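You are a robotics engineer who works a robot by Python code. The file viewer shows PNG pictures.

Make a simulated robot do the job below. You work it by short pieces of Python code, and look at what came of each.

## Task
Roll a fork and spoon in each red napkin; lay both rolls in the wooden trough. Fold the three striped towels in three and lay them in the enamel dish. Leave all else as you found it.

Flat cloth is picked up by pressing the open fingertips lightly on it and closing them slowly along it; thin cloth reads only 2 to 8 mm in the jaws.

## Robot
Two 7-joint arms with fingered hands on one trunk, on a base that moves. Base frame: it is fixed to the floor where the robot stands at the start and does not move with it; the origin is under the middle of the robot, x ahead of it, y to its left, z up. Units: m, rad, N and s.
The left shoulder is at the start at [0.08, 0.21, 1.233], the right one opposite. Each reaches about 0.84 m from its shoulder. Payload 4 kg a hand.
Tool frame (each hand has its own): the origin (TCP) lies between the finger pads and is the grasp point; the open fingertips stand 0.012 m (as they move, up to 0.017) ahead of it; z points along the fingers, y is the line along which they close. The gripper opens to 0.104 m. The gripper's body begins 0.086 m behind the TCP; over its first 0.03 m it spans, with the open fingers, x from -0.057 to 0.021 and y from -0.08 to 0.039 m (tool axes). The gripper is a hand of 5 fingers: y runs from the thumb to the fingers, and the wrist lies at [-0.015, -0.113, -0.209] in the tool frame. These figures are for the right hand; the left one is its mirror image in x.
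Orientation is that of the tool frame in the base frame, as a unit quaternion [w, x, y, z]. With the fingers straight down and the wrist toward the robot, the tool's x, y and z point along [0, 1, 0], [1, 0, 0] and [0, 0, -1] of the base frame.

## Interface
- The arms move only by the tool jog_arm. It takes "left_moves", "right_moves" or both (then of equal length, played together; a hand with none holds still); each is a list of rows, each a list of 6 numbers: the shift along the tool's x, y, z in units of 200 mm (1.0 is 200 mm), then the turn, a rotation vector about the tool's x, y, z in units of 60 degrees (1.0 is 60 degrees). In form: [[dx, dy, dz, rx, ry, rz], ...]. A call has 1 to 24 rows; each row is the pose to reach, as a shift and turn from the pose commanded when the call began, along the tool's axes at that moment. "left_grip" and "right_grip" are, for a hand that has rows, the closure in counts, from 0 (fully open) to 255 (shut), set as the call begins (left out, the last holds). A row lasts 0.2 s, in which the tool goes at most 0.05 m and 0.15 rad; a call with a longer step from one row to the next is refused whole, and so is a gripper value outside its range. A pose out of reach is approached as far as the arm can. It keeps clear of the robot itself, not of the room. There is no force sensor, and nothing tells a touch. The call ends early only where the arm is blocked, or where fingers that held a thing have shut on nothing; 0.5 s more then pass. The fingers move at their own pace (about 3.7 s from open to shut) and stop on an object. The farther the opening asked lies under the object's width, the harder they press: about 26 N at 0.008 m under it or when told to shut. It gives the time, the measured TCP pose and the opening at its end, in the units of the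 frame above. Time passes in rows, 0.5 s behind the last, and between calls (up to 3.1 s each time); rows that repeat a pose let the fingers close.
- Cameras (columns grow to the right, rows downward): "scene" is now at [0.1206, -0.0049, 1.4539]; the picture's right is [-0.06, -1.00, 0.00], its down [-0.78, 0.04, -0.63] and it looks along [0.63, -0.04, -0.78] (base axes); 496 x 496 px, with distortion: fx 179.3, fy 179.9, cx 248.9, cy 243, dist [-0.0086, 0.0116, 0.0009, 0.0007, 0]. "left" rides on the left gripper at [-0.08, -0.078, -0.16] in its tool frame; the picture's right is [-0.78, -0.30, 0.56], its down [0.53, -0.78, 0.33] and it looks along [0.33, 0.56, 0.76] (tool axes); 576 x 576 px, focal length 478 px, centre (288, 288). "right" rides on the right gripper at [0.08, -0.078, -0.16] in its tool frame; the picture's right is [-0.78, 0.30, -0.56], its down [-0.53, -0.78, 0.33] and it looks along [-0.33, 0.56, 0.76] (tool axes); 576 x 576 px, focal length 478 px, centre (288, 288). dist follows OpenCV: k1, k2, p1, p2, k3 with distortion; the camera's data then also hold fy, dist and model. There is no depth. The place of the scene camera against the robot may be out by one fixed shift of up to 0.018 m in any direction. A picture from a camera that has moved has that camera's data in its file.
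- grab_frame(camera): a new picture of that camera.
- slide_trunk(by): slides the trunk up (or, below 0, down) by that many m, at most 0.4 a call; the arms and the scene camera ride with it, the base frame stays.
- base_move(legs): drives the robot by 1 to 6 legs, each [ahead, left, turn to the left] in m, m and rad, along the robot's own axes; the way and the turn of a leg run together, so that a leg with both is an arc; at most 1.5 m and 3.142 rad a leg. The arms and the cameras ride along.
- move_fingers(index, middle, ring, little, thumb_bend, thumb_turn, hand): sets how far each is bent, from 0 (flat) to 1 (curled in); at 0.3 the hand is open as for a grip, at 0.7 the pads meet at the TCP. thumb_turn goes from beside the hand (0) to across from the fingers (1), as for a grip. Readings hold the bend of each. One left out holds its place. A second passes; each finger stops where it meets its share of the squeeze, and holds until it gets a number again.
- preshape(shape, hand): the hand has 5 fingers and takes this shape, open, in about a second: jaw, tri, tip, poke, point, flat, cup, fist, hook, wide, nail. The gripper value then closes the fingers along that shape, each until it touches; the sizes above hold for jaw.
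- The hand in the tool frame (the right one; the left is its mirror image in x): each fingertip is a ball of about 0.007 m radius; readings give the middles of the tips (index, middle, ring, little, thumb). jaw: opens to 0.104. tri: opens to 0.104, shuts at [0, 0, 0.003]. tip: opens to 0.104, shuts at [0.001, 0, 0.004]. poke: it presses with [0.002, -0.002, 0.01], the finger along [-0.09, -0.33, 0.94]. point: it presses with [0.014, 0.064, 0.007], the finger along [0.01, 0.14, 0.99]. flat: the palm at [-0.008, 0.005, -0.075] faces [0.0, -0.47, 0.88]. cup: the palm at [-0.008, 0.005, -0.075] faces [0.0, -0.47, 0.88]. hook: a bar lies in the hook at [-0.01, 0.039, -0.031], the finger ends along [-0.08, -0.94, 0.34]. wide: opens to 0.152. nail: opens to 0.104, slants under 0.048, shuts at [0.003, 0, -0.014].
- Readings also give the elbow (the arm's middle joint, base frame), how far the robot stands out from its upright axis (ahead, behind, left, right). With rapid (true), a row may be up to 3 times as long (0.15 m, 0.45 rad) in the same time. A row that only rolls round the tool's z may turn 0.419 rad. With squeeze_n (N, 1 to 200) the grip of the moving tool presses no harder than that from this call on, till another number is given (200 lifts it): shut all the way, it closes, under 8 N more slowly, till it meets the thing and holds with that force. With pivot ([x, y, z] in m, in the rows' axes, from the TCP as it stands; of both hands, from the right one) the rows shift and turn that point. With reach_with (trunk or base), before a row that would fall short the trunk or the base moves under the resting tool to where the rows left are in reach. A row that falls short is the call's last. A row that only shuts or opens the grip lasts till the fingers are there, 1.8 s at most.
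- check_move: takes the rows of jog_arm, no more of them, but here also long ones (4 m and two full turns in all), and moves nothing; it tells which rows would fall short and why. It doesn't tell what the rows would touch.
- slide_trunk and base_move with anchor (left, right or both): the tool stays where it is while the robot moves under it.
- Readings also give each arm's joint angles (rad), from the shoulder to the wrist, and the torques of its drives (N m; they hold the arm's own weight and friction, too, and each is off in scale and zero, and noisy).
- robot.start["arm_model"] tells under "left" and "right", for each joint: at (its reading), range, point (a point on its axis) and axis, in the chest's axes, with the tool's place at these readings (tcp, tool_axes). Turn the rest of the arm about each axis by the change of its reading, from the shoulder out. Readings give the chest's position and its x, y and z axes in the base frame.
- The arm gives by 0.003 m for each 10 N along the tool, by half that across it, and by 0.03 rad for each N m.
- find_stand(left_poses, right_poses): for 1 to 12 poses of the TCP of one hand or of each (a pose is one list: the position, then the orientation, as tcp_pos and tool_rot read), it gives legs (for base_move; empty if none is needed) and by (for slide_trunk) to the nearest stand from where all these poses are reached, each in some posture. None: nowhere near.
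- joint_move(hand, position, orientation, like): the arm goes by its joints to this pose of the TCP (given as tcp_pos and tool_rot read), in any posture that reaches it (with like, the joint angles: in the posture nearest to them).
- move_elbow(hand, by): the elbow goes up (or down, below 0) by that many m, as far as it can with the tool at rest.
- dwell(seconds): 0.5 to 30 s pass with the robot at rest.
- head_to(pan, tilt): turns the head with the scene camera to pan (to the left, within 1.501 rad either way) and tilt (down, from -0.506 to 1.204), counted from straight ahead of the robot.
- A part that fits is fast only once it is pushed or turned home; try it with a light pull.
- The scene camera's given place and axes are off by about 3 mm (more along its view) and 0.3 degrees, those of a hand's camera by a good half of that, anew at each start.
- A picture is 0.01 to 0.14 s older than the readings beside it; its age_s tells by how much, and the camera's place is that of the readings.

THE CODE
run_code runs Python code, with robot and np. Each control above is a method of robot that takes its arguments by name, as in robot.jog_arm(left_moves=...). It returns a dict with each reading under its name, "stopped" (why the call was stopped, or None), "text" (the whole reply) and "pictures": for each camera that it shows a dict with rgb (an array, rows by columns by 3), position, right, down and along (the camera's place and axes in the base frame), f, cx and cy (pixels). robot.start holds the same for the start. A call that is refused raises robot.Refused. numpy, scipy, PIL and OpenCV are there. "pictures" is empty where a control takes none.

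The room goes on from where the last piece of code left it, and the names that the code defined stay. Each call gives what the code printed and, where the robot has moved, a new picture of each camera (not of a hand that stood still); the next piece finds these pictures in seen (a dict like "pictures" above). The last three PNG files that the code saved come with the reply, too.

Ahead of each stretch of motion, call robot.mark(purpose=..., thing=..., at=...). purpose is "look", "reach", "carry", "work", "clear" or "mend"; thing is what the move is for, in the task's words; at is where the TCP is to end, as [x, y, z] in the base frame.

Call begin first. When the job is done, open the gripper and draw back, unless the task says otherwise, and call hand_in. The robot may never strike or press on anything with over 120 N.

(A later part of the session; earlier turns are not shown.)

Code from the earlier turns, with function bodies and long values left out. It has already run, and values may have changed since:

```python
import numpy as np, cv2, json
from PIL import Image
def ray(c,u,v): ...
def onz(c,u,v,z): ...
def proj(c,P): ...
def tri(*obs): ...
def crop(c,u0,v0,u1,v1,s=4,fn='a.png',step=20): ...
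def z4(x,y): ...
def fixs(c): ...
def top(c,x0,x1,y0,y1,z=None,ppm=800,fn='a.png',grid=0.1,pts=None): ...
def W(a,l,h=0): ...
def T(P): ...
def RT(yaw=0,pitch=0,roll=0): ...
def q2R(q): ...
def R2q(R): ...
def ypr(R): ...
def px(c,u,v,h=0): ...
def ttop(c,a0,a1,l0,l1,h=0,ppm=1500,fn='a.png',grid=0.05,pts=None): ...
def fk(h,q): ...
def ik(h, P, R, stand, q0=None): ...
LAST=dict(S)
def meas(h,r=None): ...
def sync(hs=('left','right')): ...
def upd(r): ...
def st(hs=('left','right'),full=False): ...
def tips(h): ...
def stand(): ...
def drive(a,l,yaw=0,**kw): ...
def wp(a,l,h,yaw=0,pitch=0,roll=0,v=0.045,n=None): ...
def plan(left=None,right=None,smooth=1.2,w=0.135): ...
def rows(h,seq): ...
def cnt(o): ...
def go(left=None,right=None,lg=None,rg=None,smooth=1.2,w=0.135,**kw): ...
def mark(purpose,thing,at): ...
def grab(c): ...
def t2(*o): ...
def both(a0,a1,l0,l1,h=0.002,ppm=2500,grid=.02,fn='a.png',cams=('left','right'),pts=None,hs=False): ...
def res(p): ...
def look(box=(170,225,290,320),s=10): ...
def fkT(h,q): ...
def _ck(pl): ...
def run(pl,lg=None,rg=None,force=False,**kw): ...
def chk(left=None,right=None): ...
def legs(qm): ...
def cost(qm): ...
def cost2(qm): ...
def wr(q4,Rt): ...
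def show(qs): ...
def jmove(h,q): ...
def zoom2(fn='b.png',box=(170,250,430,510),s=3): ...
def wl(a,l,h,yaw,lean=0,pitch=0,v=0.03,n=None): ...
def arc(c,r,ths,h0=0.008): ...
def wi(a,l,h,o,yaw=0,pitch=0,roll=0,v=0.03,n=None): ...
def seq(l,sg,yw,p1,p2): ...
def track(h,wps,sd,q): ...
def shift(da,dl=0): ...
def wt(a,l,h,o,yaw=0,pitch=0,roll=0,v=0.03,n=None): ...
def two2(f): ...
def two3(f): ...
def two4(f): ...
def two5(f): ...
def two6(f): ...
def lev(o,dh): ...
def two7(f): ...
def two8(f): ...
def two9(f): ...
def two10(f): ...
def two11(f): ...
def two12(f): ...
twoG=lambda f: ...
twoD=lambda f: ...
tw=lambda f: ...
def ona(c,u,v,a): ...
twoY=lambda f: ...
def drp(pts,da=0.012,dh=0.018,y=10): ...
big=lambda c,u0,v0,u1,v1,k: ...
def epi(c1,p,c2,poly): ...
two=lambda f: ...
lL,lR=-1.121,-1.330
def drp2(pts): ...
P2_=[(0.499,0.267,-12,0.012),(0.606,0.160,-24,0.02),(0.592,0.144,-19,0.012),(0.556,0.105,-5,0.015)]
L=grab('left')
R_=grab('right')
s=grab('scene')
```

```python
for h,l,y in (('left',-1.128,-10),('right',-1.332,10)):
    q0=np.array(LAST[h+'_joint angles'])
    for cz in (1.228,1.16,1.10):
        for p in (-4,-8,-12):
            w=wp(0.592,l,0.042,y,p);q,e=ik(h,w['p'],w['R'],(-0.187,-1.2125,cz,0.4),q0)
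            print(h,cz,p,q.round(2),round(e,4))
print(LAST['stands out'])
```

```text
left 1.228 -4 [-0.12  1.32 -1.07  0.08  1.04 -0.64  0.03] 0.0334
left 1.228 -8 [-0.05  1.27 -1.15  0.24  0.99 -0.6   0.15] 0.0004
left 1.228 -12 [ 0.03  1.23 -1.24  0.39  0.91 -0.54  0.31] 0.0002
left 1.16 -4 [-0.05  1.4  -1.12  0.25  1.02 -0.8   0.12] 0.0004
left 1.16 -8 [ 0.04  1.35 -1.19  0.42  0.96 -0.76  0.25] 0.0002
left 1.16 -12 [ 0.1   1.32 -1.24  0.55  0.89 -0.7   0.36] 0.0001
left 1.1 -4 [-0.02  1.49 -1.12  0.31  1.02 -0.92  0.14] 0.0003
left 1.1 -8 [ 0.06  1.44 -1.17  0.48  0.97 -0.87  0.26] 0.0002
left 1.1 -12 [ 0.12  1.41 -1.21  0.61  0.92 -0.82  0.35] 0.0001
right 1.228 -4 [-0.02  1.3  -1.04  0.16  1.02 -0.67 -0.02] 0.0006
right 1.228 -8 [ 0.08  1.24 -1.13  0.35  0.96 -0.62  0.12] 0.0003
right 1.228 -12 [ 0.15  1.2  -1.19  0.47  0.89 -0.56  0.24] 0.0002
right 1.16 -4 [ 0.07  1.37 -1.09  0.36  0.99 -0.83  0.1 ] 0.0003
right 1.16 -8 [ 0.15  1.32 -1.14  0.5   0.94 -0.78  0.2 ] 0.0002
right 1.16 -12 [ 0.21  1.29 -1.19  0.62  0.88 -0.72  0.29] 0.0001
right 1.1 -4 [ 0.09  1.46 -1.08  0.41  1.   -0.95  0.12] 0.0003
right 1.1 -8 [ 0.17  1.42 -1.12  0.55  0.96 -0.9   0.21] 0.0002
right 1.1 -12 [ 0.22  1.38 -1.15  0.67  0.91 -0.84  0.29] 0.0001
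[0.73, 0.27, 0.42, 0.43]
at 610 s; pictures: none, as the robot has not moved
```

```python
Lp,Rp=L,R_
mark('reach','purple striped towel',(0.568,-1.128,0.042))
go([wi(0.58,-1.127,0.085,0.03,-10,-7,v=0.03),wi(0.588,-1.130,0.058,0.03,-10,-6,v=0.015)],[wi(0.587,-1.333,0.085,0.03,10,-7,v=0.03),wi(0.596,-1.330,0.056,0.03,10,-6,v=0.015)],lg=0.03,rg=0.03)
st(('left','right'),True)
L=grab('left');R_=grab('right')
crop(L,240,200,576,536,3,'a.png',20);crop(R_,0,200,336,536,3,'b.png',20)
```

```text
left at [ 0.5673 -1.127   0.0608] [-10.   -6.3  -0.1] err mm [ 0.8 -0.8  1.1] open 0.0305 elb [ 0.17 -0.94  0.28]
   q [0.138, 1.246, -1.251, 0.618, 0.864, -0.759, 0.389] 
   tq [0.24, 23.54, 3.98, 4.24, -0.19, 0.73, 0.13] 
   bend [0.58, 0.93, 0.95, 0.96, 0.59, 1.0] 
   tips [[0.5895, -1.1306, 0.0594], [0.5602, -1.1161, 0.1066], [0.5596, -1.1002, 0.1155], [0.5582, -1.0879, 0.1219], [0.545, -1.1229, 0.0549]]
right at [ 0.5742 -1.3344  0.0579] [10.  -6.2 -0.1] err mm [-0.4 -0.6  0.2] open 0.0283 elb [ 0.17 -1.5   0.27]
   q [0.204, 1.223, -1.185, 0.613, 0.867, -0.757, 0.283] 
   tq [-0.05, 15.92, 2.83, 2.97, -0.12, 0.97, -0.04] 
   bend [0.57, 0.93, 0.95, 0.96, 0.59, 1.0] 
   tips [[0.5964, -1.3295, 0.0559], [0.5669, -1.3441, 0.1051], [0.5656, -1.3611, 0.1116], [0.5652, -1.3714, 0.1186], [0.5527, -1.3387, 0.0518]]
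t 612.3
at 612 s; pictures: scene, right, left, a.png, b.png
```

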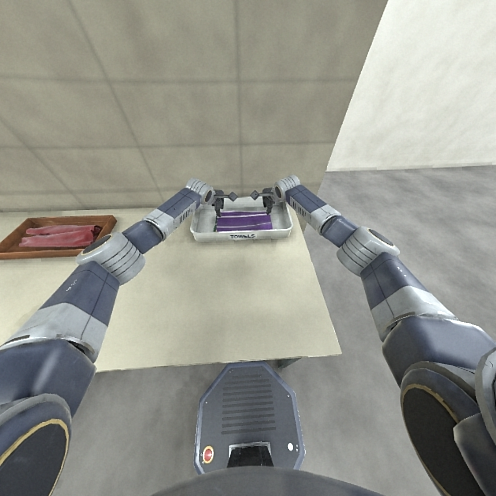

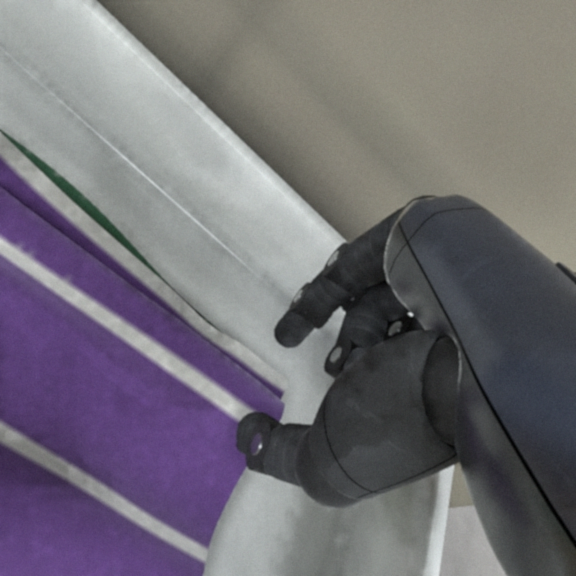

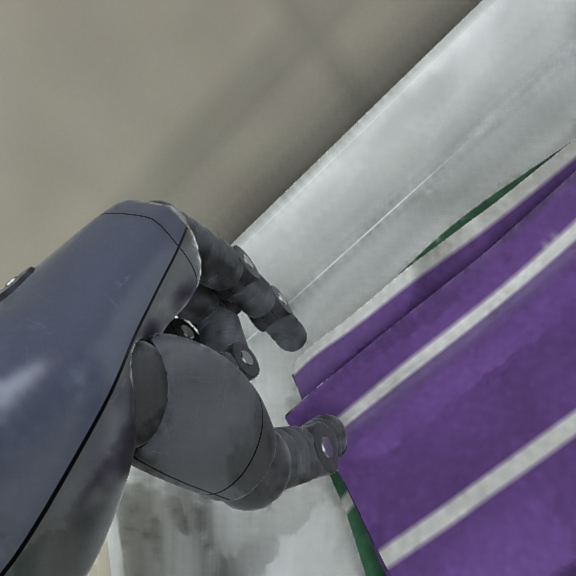

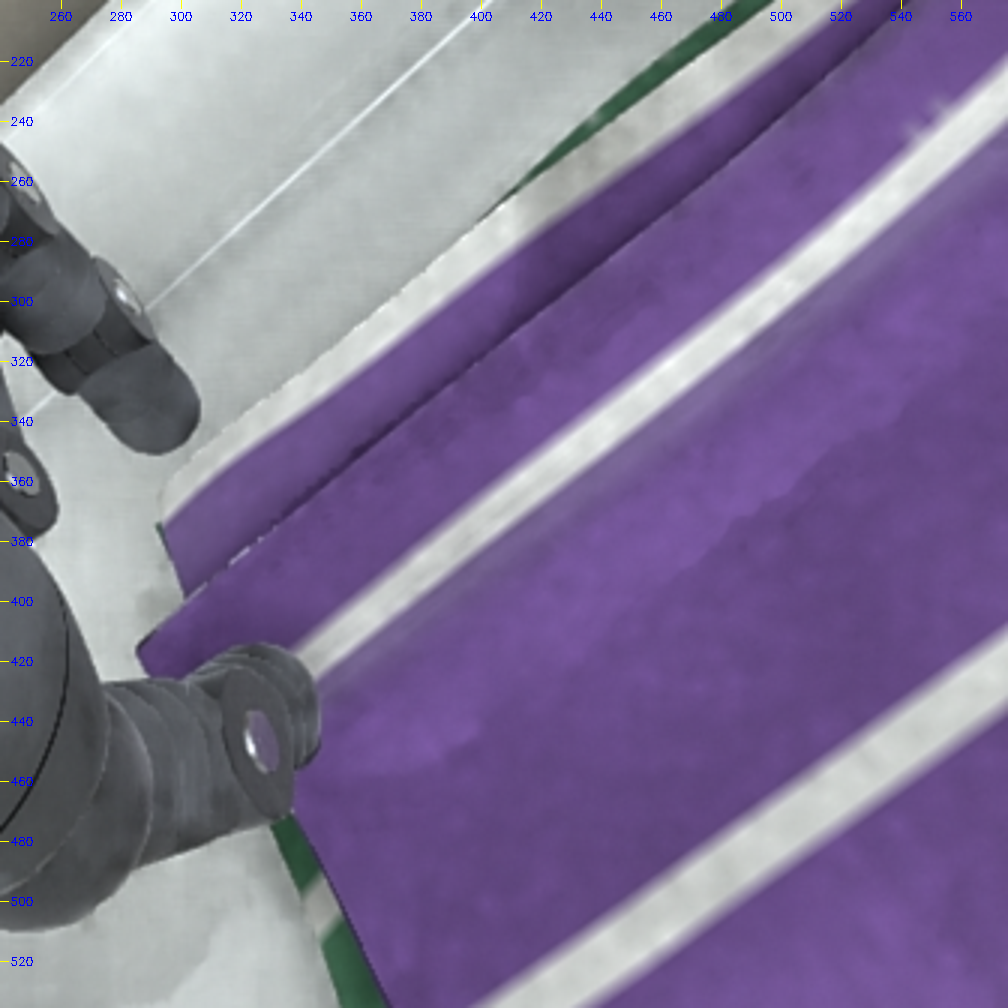

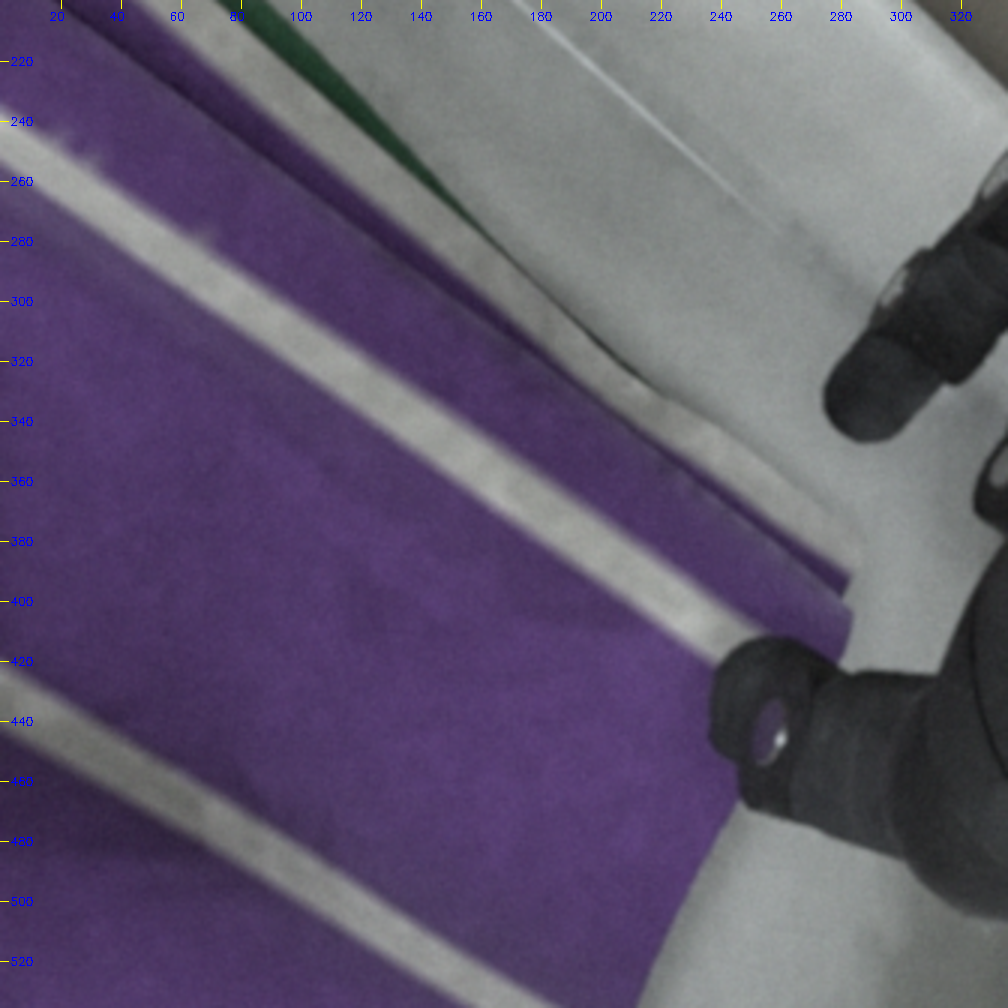

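```python
print('L fold end',t2((Lp,336,354),(L,285,416)))
print('L bottom stripe corner',t2((Lp,339.5,331),(L,294,375)))
print('L s1 end',t2((Lp,403,441),(L,383,559)))
s2Lp=[(355,372),(390,344),(450,295),(520,238),(575,184)]
for p in [(345,417),(380,392),(440,345)]: print('L stripe2',epi(L,p,Lp,s2Lp))
print('R fold end',t2((Rp,246,347),(R_,283.5,403)))
print('R bottom stripe corner',t2((Rp,247,342),(R_,283,391)))
print('R s1 end',t2((Rp,195,434),(R_,208,557)))
s2Rp=[(240,365),(200,336),(150,300),(100,263),(0,192)]
for p in [(240,413),(200,386),(140,343)]: print('R stripe2',epi(R_,p,Rp,s2Rp))
both(0.48,0.66,-1.42,-1.02,0.035,2000,.02,'c.png',hs=True)
```

```text
L fold end (array([ 0.5664, -1.1081,  0.0468]), [0.0004, 0.0004])
L bottom stripe corner (array([ 0.5901, -1.1143,  0.0324]), [0.0005, 0.0005])
L s1 end (array([ 0.506 , -1.1094,  0.0227]), [0.0003, 0.0003])
L stripe2 (array([ 0.5607, -1.1239,  0.025 ]), [0.0001, 0.0001], array([375., 356.]))
L stripe2 (array([ 0.5556, -1.1455,  0.0327]), [0.0001, 0.0001], array([399., 336.]))
L stripe2 (array([ 0.5537, -1.1771,  0.0358]), [0.0001, 0.0001], array([440., 304.]))
R fold end (array([ 0.5749, -1.3475,  0.0442]), [0.0001, 0.0001])
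R bottom stripe corner (array([ 0.5864, -1.3495,  0.034 ]), [0.0001, 0.0001])
R s1 end (array([ 0.5116, -1.35  ,  0.0351]), [0.0003, 0.0003])
R stripe2 (array([ 0.5535, -1.3289,  0.053 ]), [0.0001, 0.0001], array([216., 348.]))
R stripe2 (array([ 0.5508, -1.3097,  0.055 ]), [0.0001, 0.0001], array([191., 329.]))
R stripe2 (array([ 0.5507, -1.2836,  0.0524]), [0.0001, 0.0001], array([153., 302.]))
at 612 s; pictures: c.png
```

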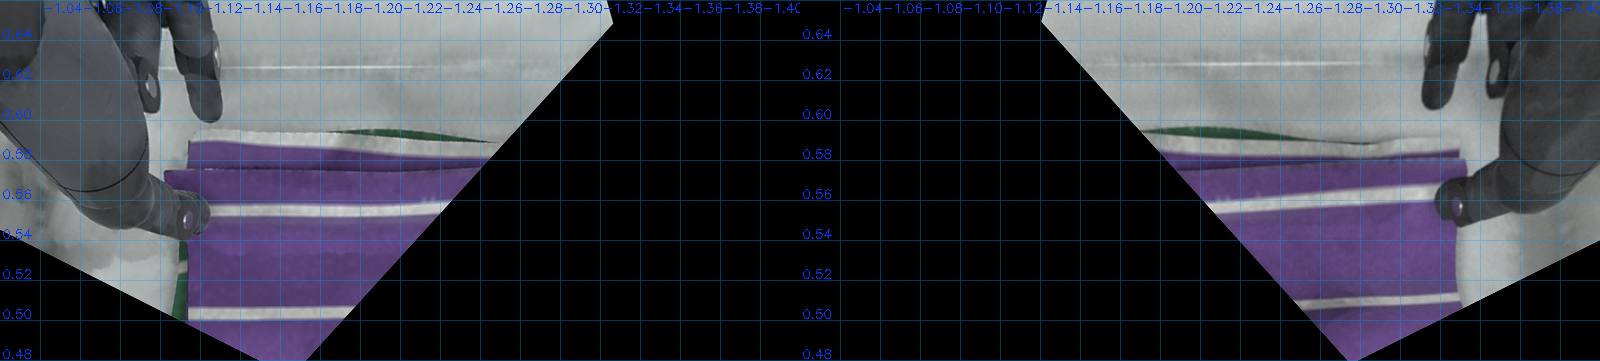

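```python
mark('work','purple striped towel',(0.58,-1.128,0.044))
go([wi(0.588,-1.131,0.0405,0.03,-10,-6,v=0.008)],[wi(0.597,-1.329,0.0415,0.03,10,-6,v=0.008)])
go([wi(0.585,-1.130,0.041,0.0,-10,-6,n=6),wi(0.585,-1.130,0.041,0.0,-10,-6,n=1)],[wi(0.589,-1.330,0.0415,0.0,10,-6,n=6),wi(0.589,-1.330,0.0415,0.0,10,-6,n=1)],lg=0,rg=0,squeeze_n=10)
st(('left','right'),True)
L=grab('left');R_=grab('right');s=grab('scene')
both(0.46,0.66,-1.42,-1.02,0.033,2000,.02,'c.png',hs=True)
crop(s,170,170,310,260,8,'b.png',10)
```

```text
left at [ 0.5786 -1.1301  0.0451] [-10.1  -6.2  -0.1] err mm [ 0.3 -1.2  0.8] open 0.0 elb [ 0.17 -0.97  0.28]
   q [0.061, 1.246, -1.218, 0.468, 0.904, -0.696, 0.309] 
   tq [-0.1, 24.74, 3.32, 3.76, -0.1, 0.89, 0.03] 
   bend [0.72, 0.97, 1.0, 1.0, 0.7, 1.0] 
   tips [[0.576, -1.1324, 0.0433], [0.5749, -1.1204, 0.099], [0.5712, -1.1037, 0.1094], [0.5725, -1.0911, 0.1164], [0.5849, -1.1211, 0.0449]]
right at [ 0.5818 -1.3317  0.0453] [10.  -6.2 -0.1] err mm [-0.4 -0.5  0.5] open 0.0 elb [ 0.17 -1.48  0.27]
   q [0.15, 1.223, -1.164, 0.51, 0.89, -0.71, 0.232] 
   tq [0.36, 16.07, 2.19, 3.71, -0.19, 0.99, 0.02] 
   bend [0.68, 1.0, 1.0, 1.0, 0.7, 1.0] 
   tips [[0.5854, -1.3291, 0.0413], [0.5753, -1.3416, 0.1035], [0.5748, -1.3581, 0.1098], [0.5755, -1.3698, 0.1156], [0.5773, -1.3338, 0.0414]]
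t 617.4
at 621 s; pictures: scene, right, left, c.png, b.png
```

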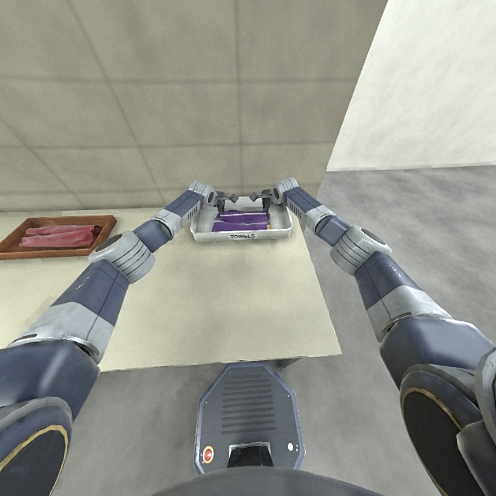

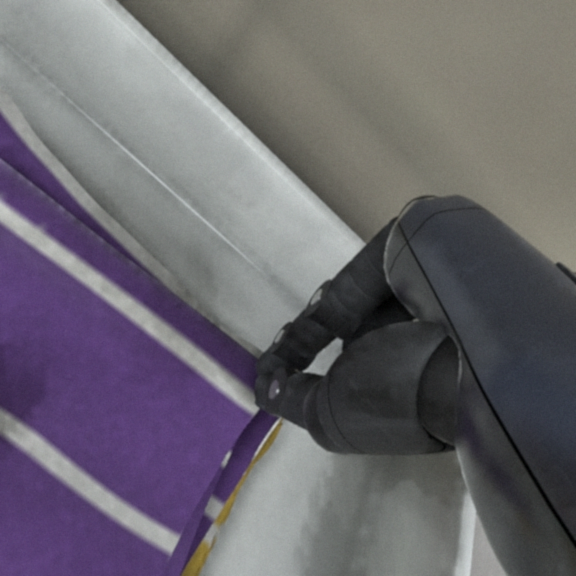

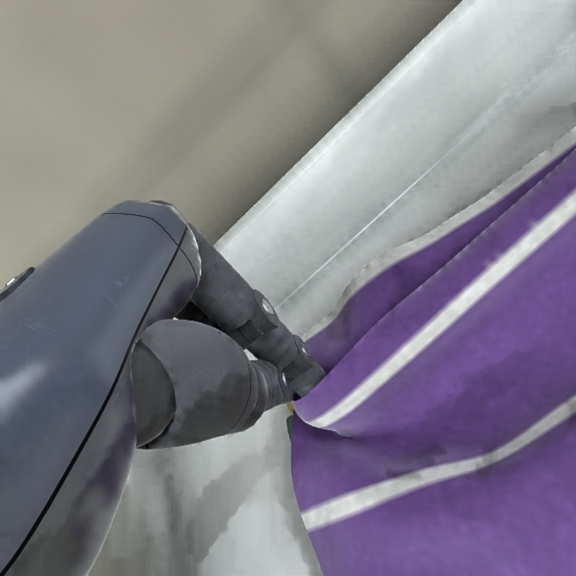

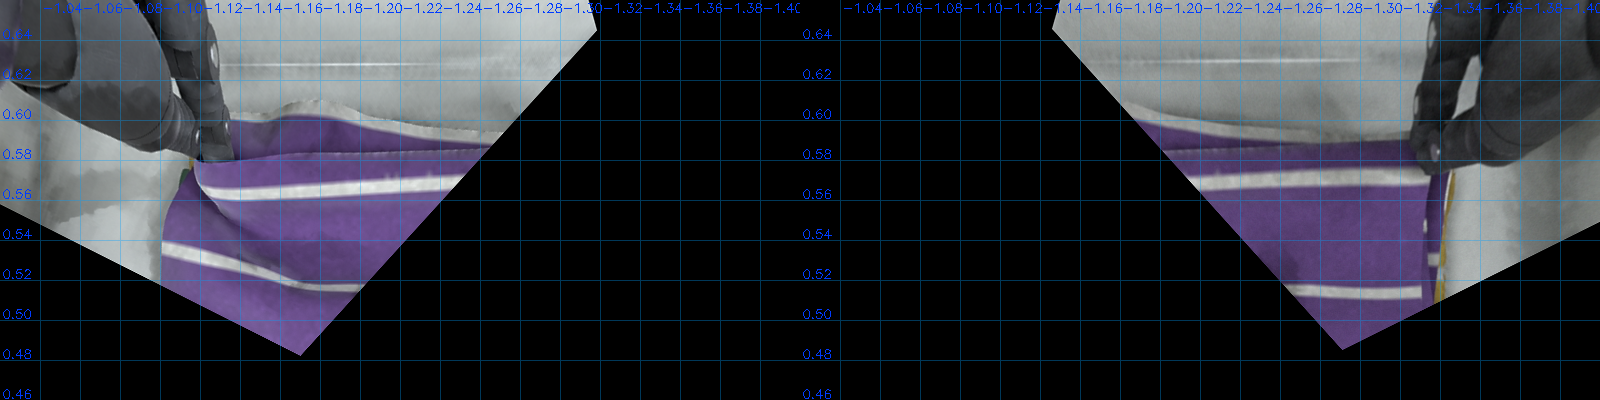

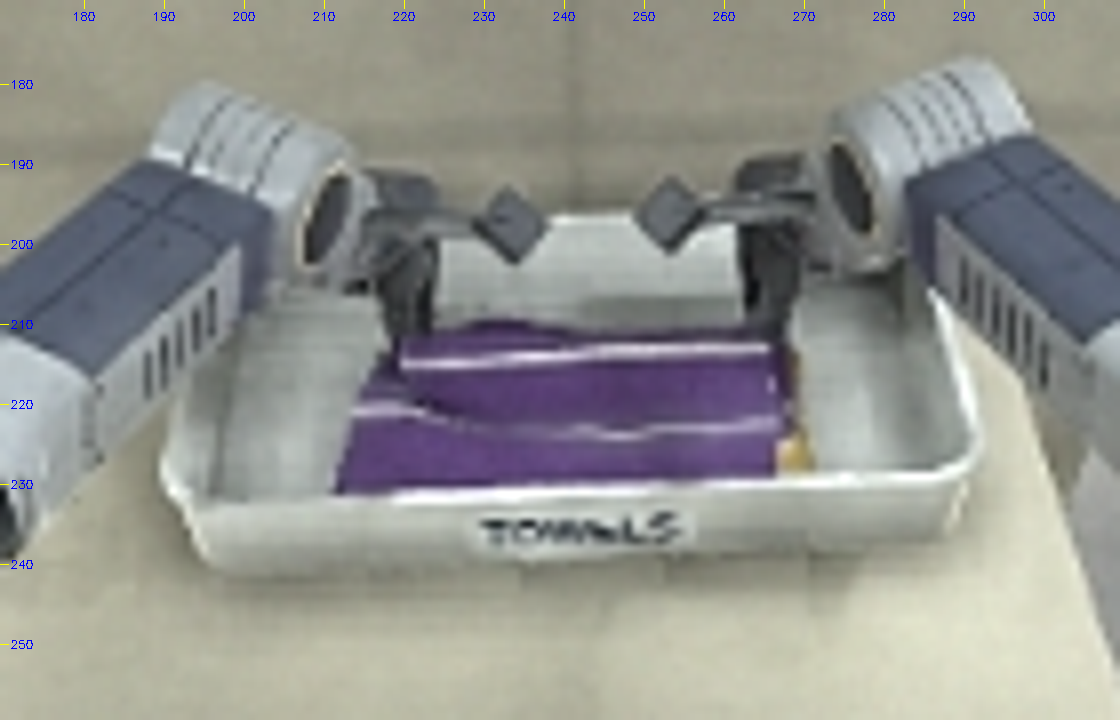

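```python
crop(L,220,240,500,576,3,'a.png',20);crop(R_,100,260,380,576,3,'b.png',20)
```

```text
at 621 s; pictures: a.png, b.png
```

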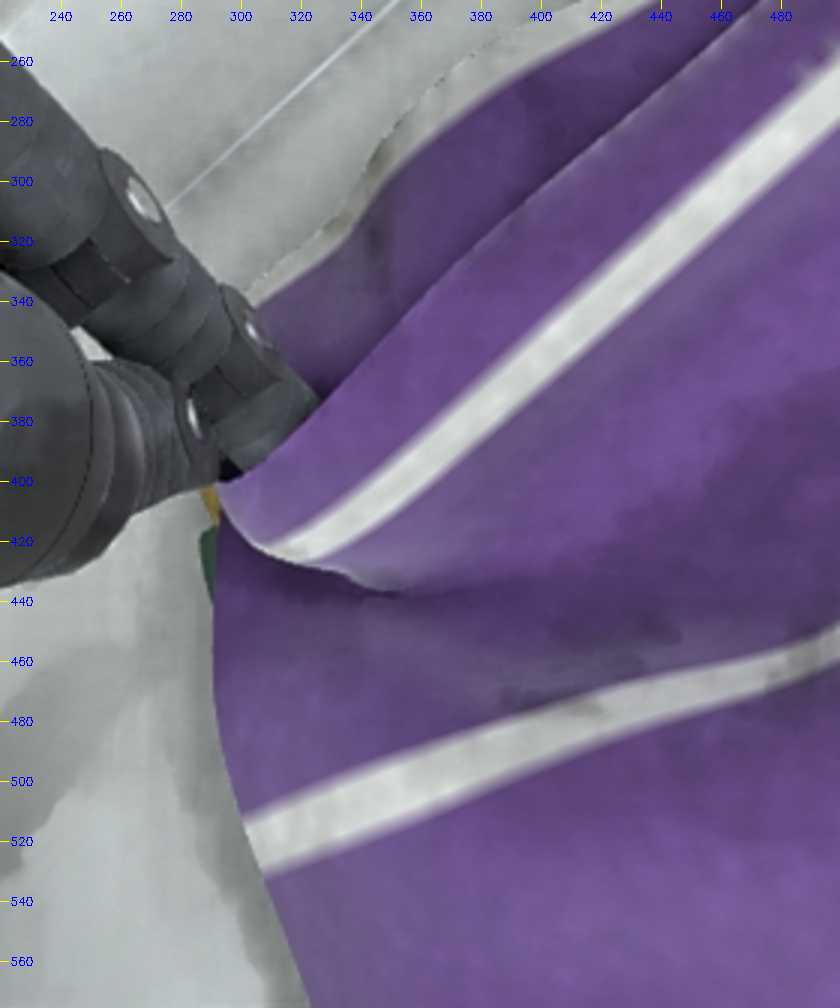

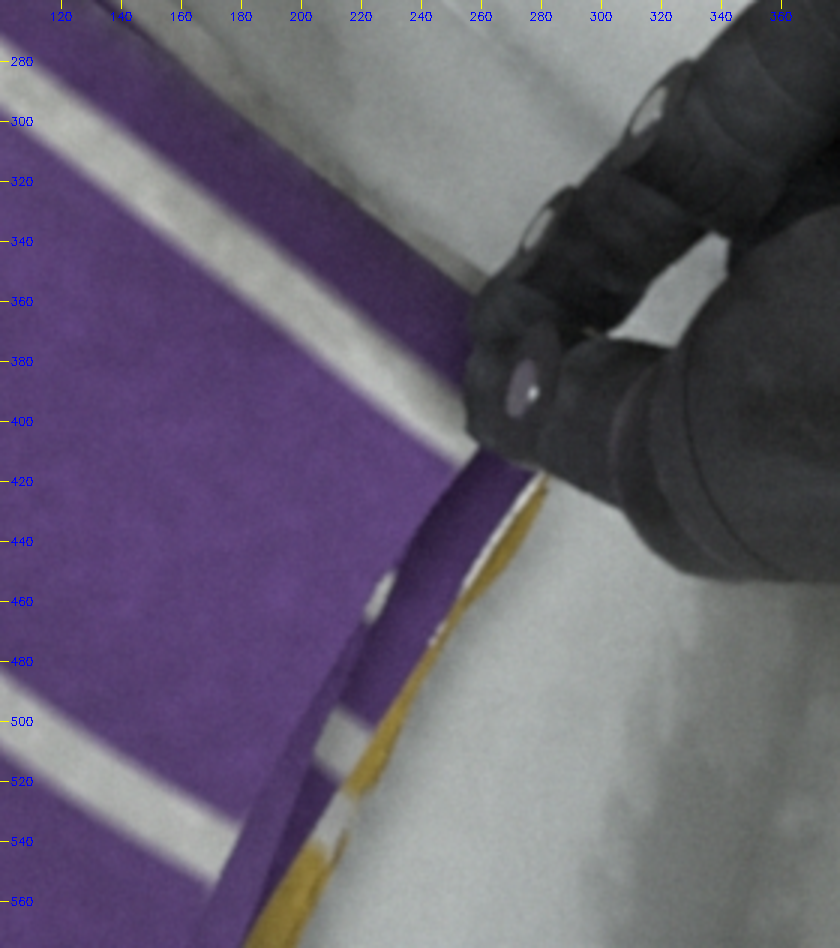

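```python
mark('mend','purple striped towel',(0.585,-1.143,0.048))
go([wp(0.580,-1.132,0.048,-10,-7,n=1.5),wp(0.585,-1.143,0.048,-10,-8,n=3)],[wp(0.58,-1.337,0.065,10,-7,n=2),wp(0.565,-1.36,0.09,10,-8,n=2.5)],rg=0.03)
mark('clear','purple striped towel',(0.57,-1.12,0.11))
go([wp(0.593,-1.141,0.051,-10,-11,n=3.5),wp(0.592,-1.138,0.072,-10,-11,v=0.012),wp(0.53,-1.115,0.13,-10,-9,v=0.035)],[wp(0.55,-1.355,0.105,10,-8),wp(0.54,-1.35,0.115,10,-8),wp(0.52,-1.345,0.13,10,-8)],lg=0.022)
L=grab('left');R_=grab('right');s=grab('scene')
both(0.42,0.66,-1.42,-1.02,0.033,2000,.02,'c.png',hs=True)
crop(s,170,170,310,260,8,'b.png',10)
```

```text
at 627 s; pictures: scene, right, left, c.png, b.png
```

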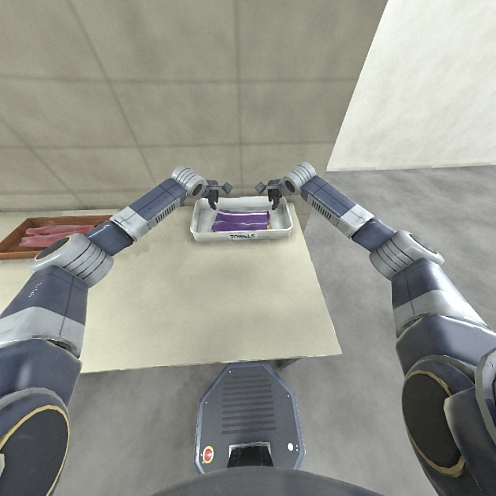

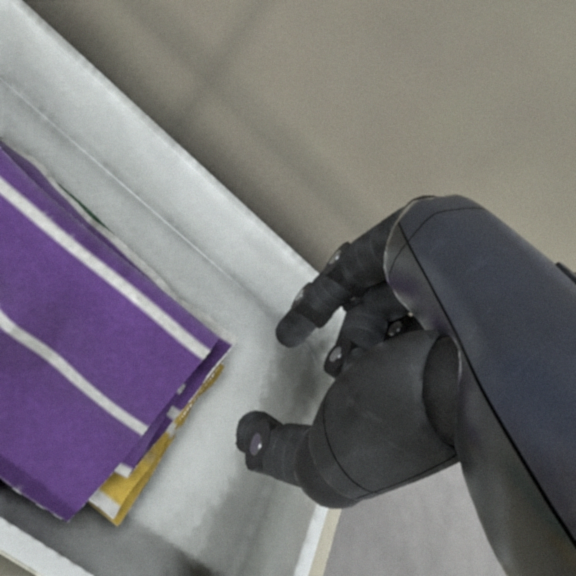

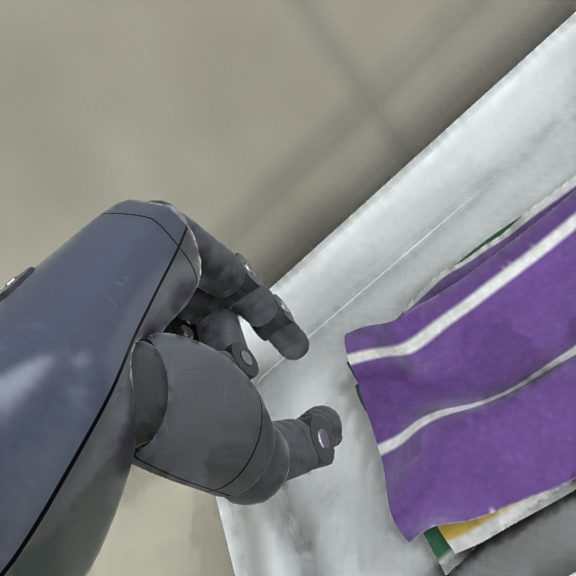

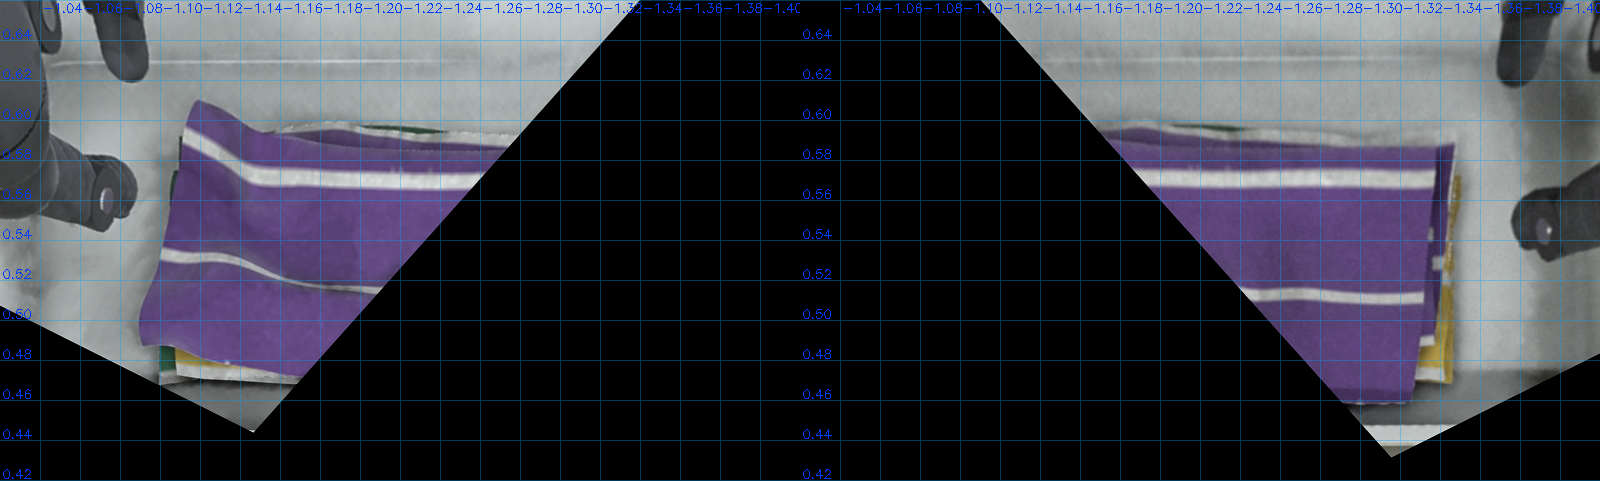

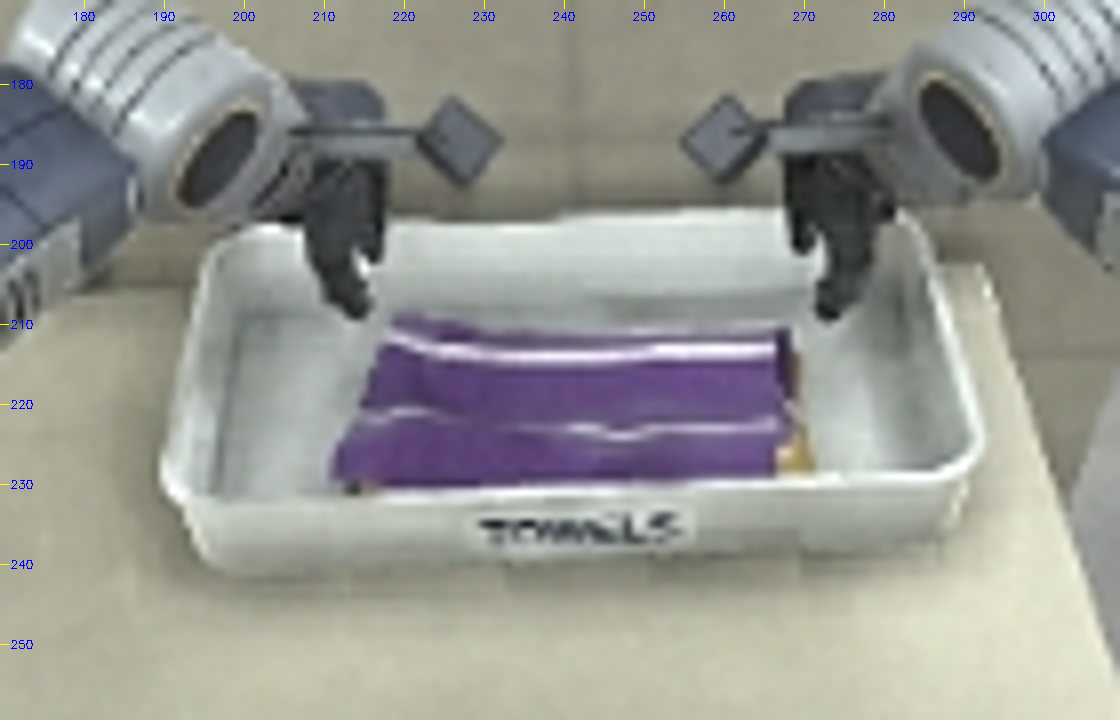

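```python
for nm,a,b in [('L s2',(L,348,358),(s,218.3,211)),('L s1',(L,380,449),(s,214,221.3)),('L corner',(L,410,541),(s,211.5,229)),('L far',(L,345,335),(s,219.5,208.7)),('R s2',(R_,208,354),(s,266.7,212.7)),('R s1',(R_,146,432),(s,266.7,222.3)),('R corner',(R_,68,521),(s,266,230))]:
    print(nm,t2(a,b))
a=ttop(L,0.42,0.66,-1.42,-1.02,0.033,3000,None,None);b=ttop(R_,0.42,0.66,-1.42,-1.02,0.033,3000,None,None)
m=(a.sum(2)>0)[...,None]&(np.arange(a.shape[1])[None,:,None]<600)
Image.fromarray(np.where(m,a,b).astype(np.uint8)).save('a.png')
crop(s,0,195,130,275,9,'b.png',10)
```

```text
L s2 (array([ 0.5903, -1.1137,  0.0375]), [0.0005, 0.0005])
L s1 (array([ 0.5393, -1.0965,  0.0212]), [0.001, 0.001])
L corner (array([ 0.4901, -1.0886,  0.0238]), [0.0001, 0.0001])
L far (array([ 0.6063, -1.119 ,  0.0371]), [0.0002, 0.0002])
R s2 (array([ 0.573 , -1.3382,  0.0318]), [0.0004, 0.0004])
R s1 (array([ 0.5125, -1.3324,  0.03  ]), [0.0006, 0.0006])
R corner (array([ 0.4581, -1.3231,  0.0391]), [0.0012, 0.0012])
at 627 s; pictures: a.png, b.png
```

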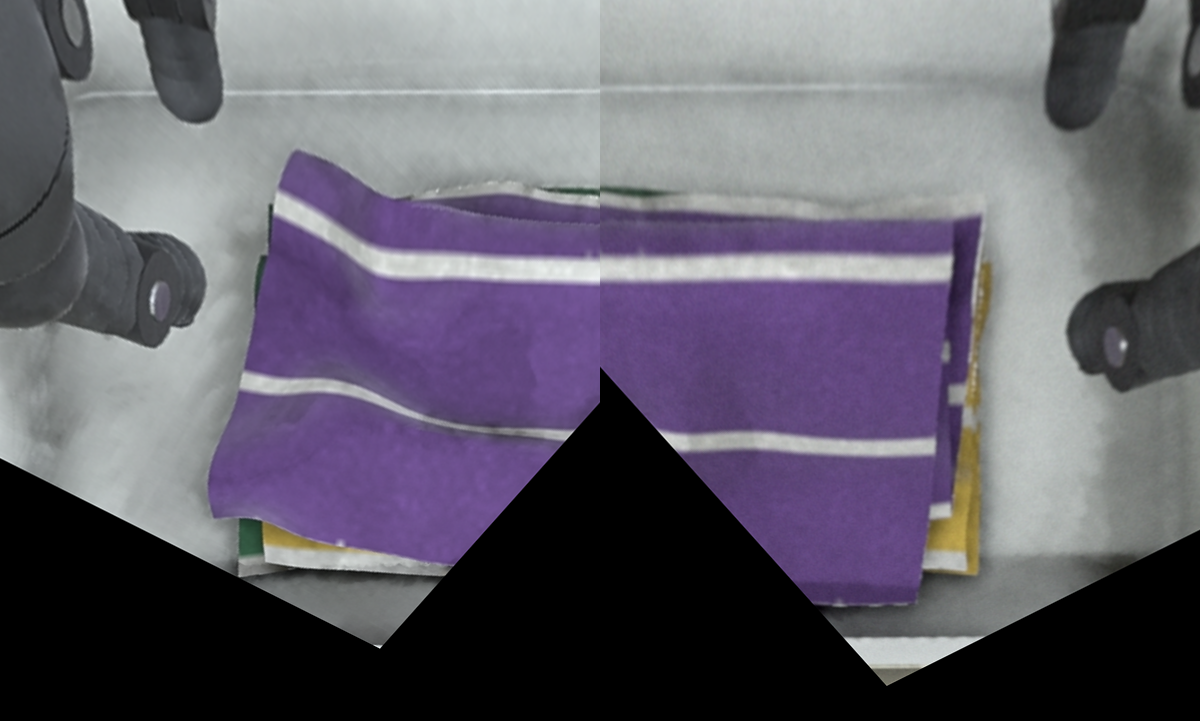

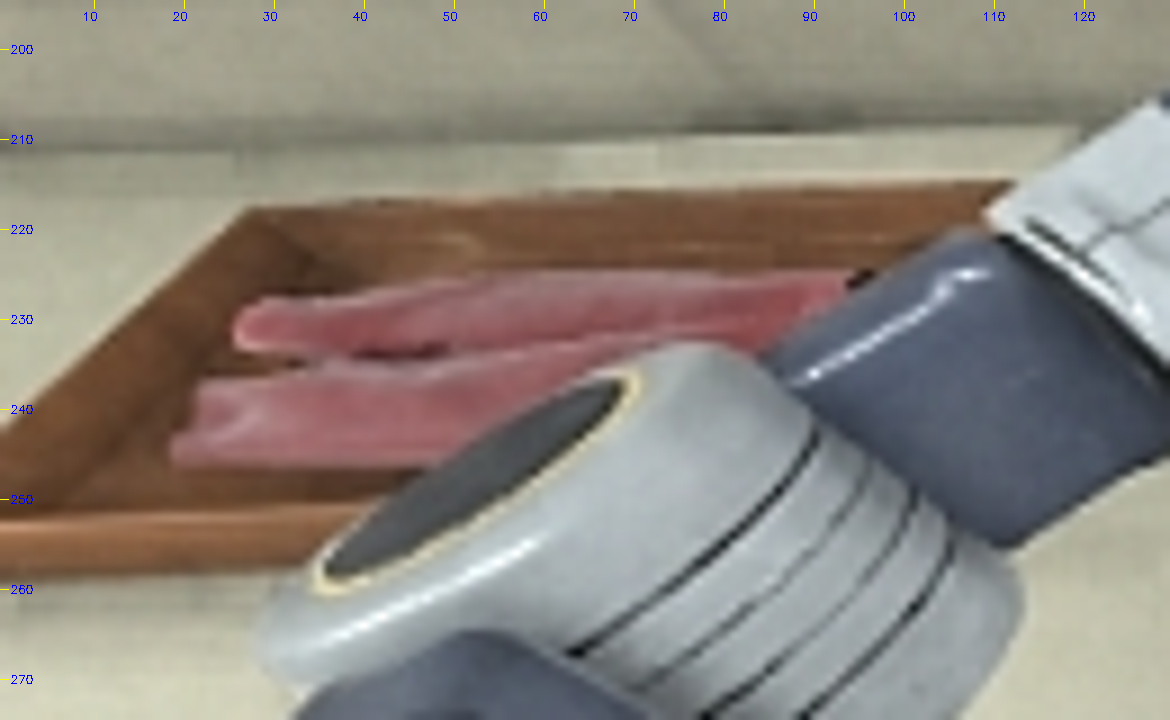

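```python
mark('clear','striped towels',(0.27,-1.02,0.24))
go([wp(0.44,-1.08,0.19,-10,-10),wp(0.27,-1.02,0.24,-10,-15)],[wp(0.44,-1.37,0.19,10,-10),wp(0.27,-1.42,0.24,10,-15)],lg=0.104,rg=0.104)
st(('left','right'),False)
s=grab('scene');crop(s,0,170,320,290,5,'b.png',20)
```

```text
left at [ 0.2698 -1.0208  0.2407] [ -9.9 -15.1   0.1] err mm [-0.2 -0.8  0.7] open 0.1035 elb [-0.01 -0.73  0.28]
right at [ 0.2694 -1.4195  0.2402] [  9.9 -15.2  -0.3] err mm [-0.6  0.5  0.2] open 0.102 elb [-0.02 -1.68  0.26]
t 628.9
at 629 s; pictures: scene, right, left, b.png
```

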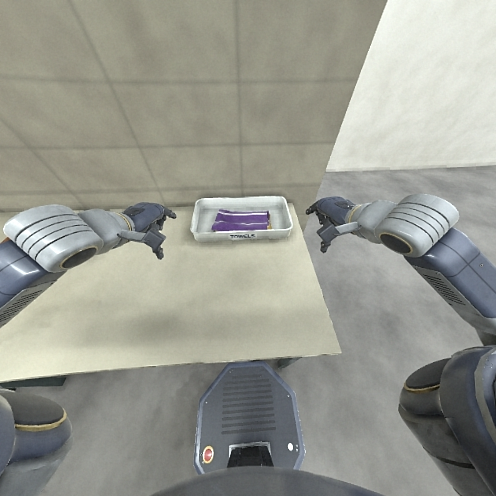

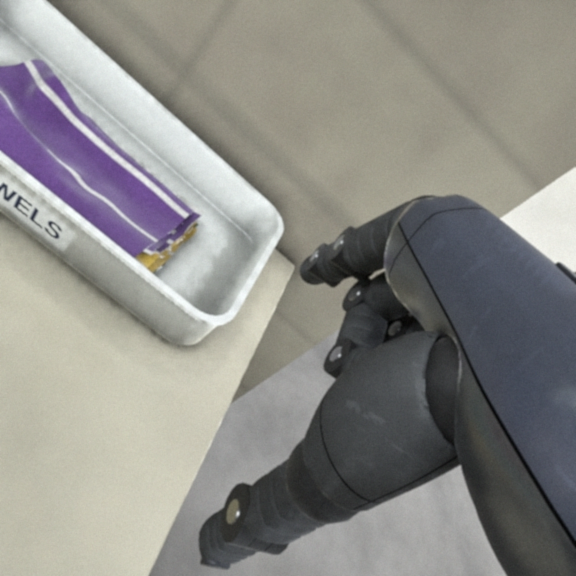

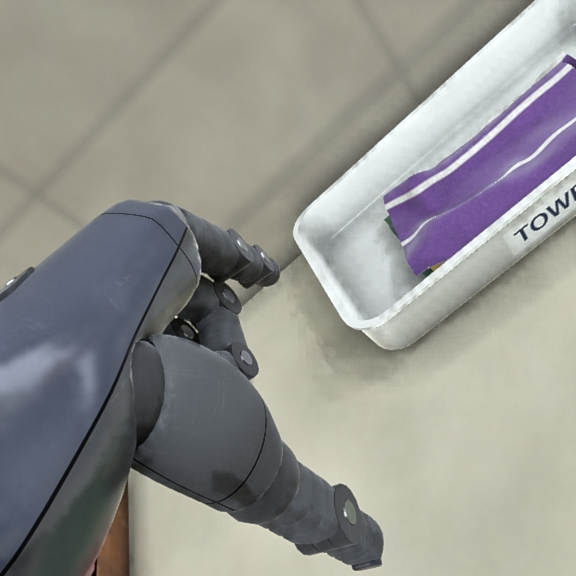

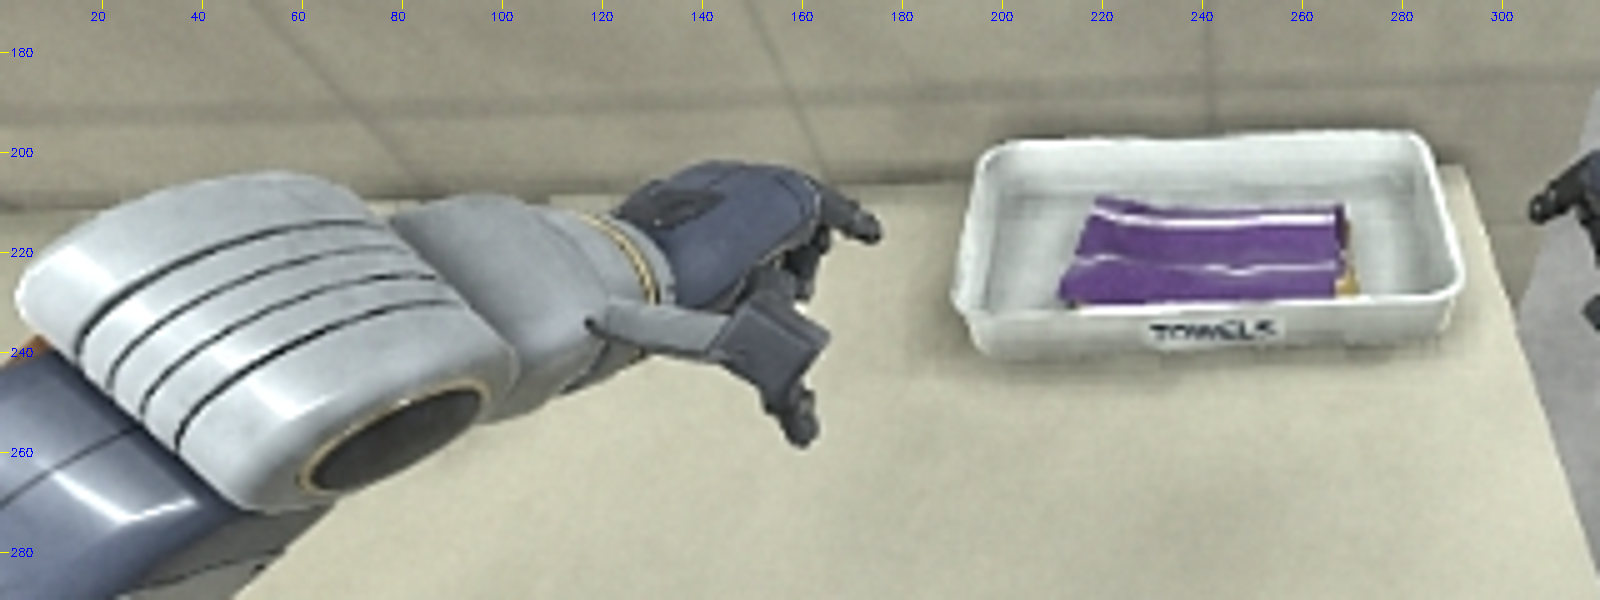

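Request:
hand_in()

```text
Handed in.
```

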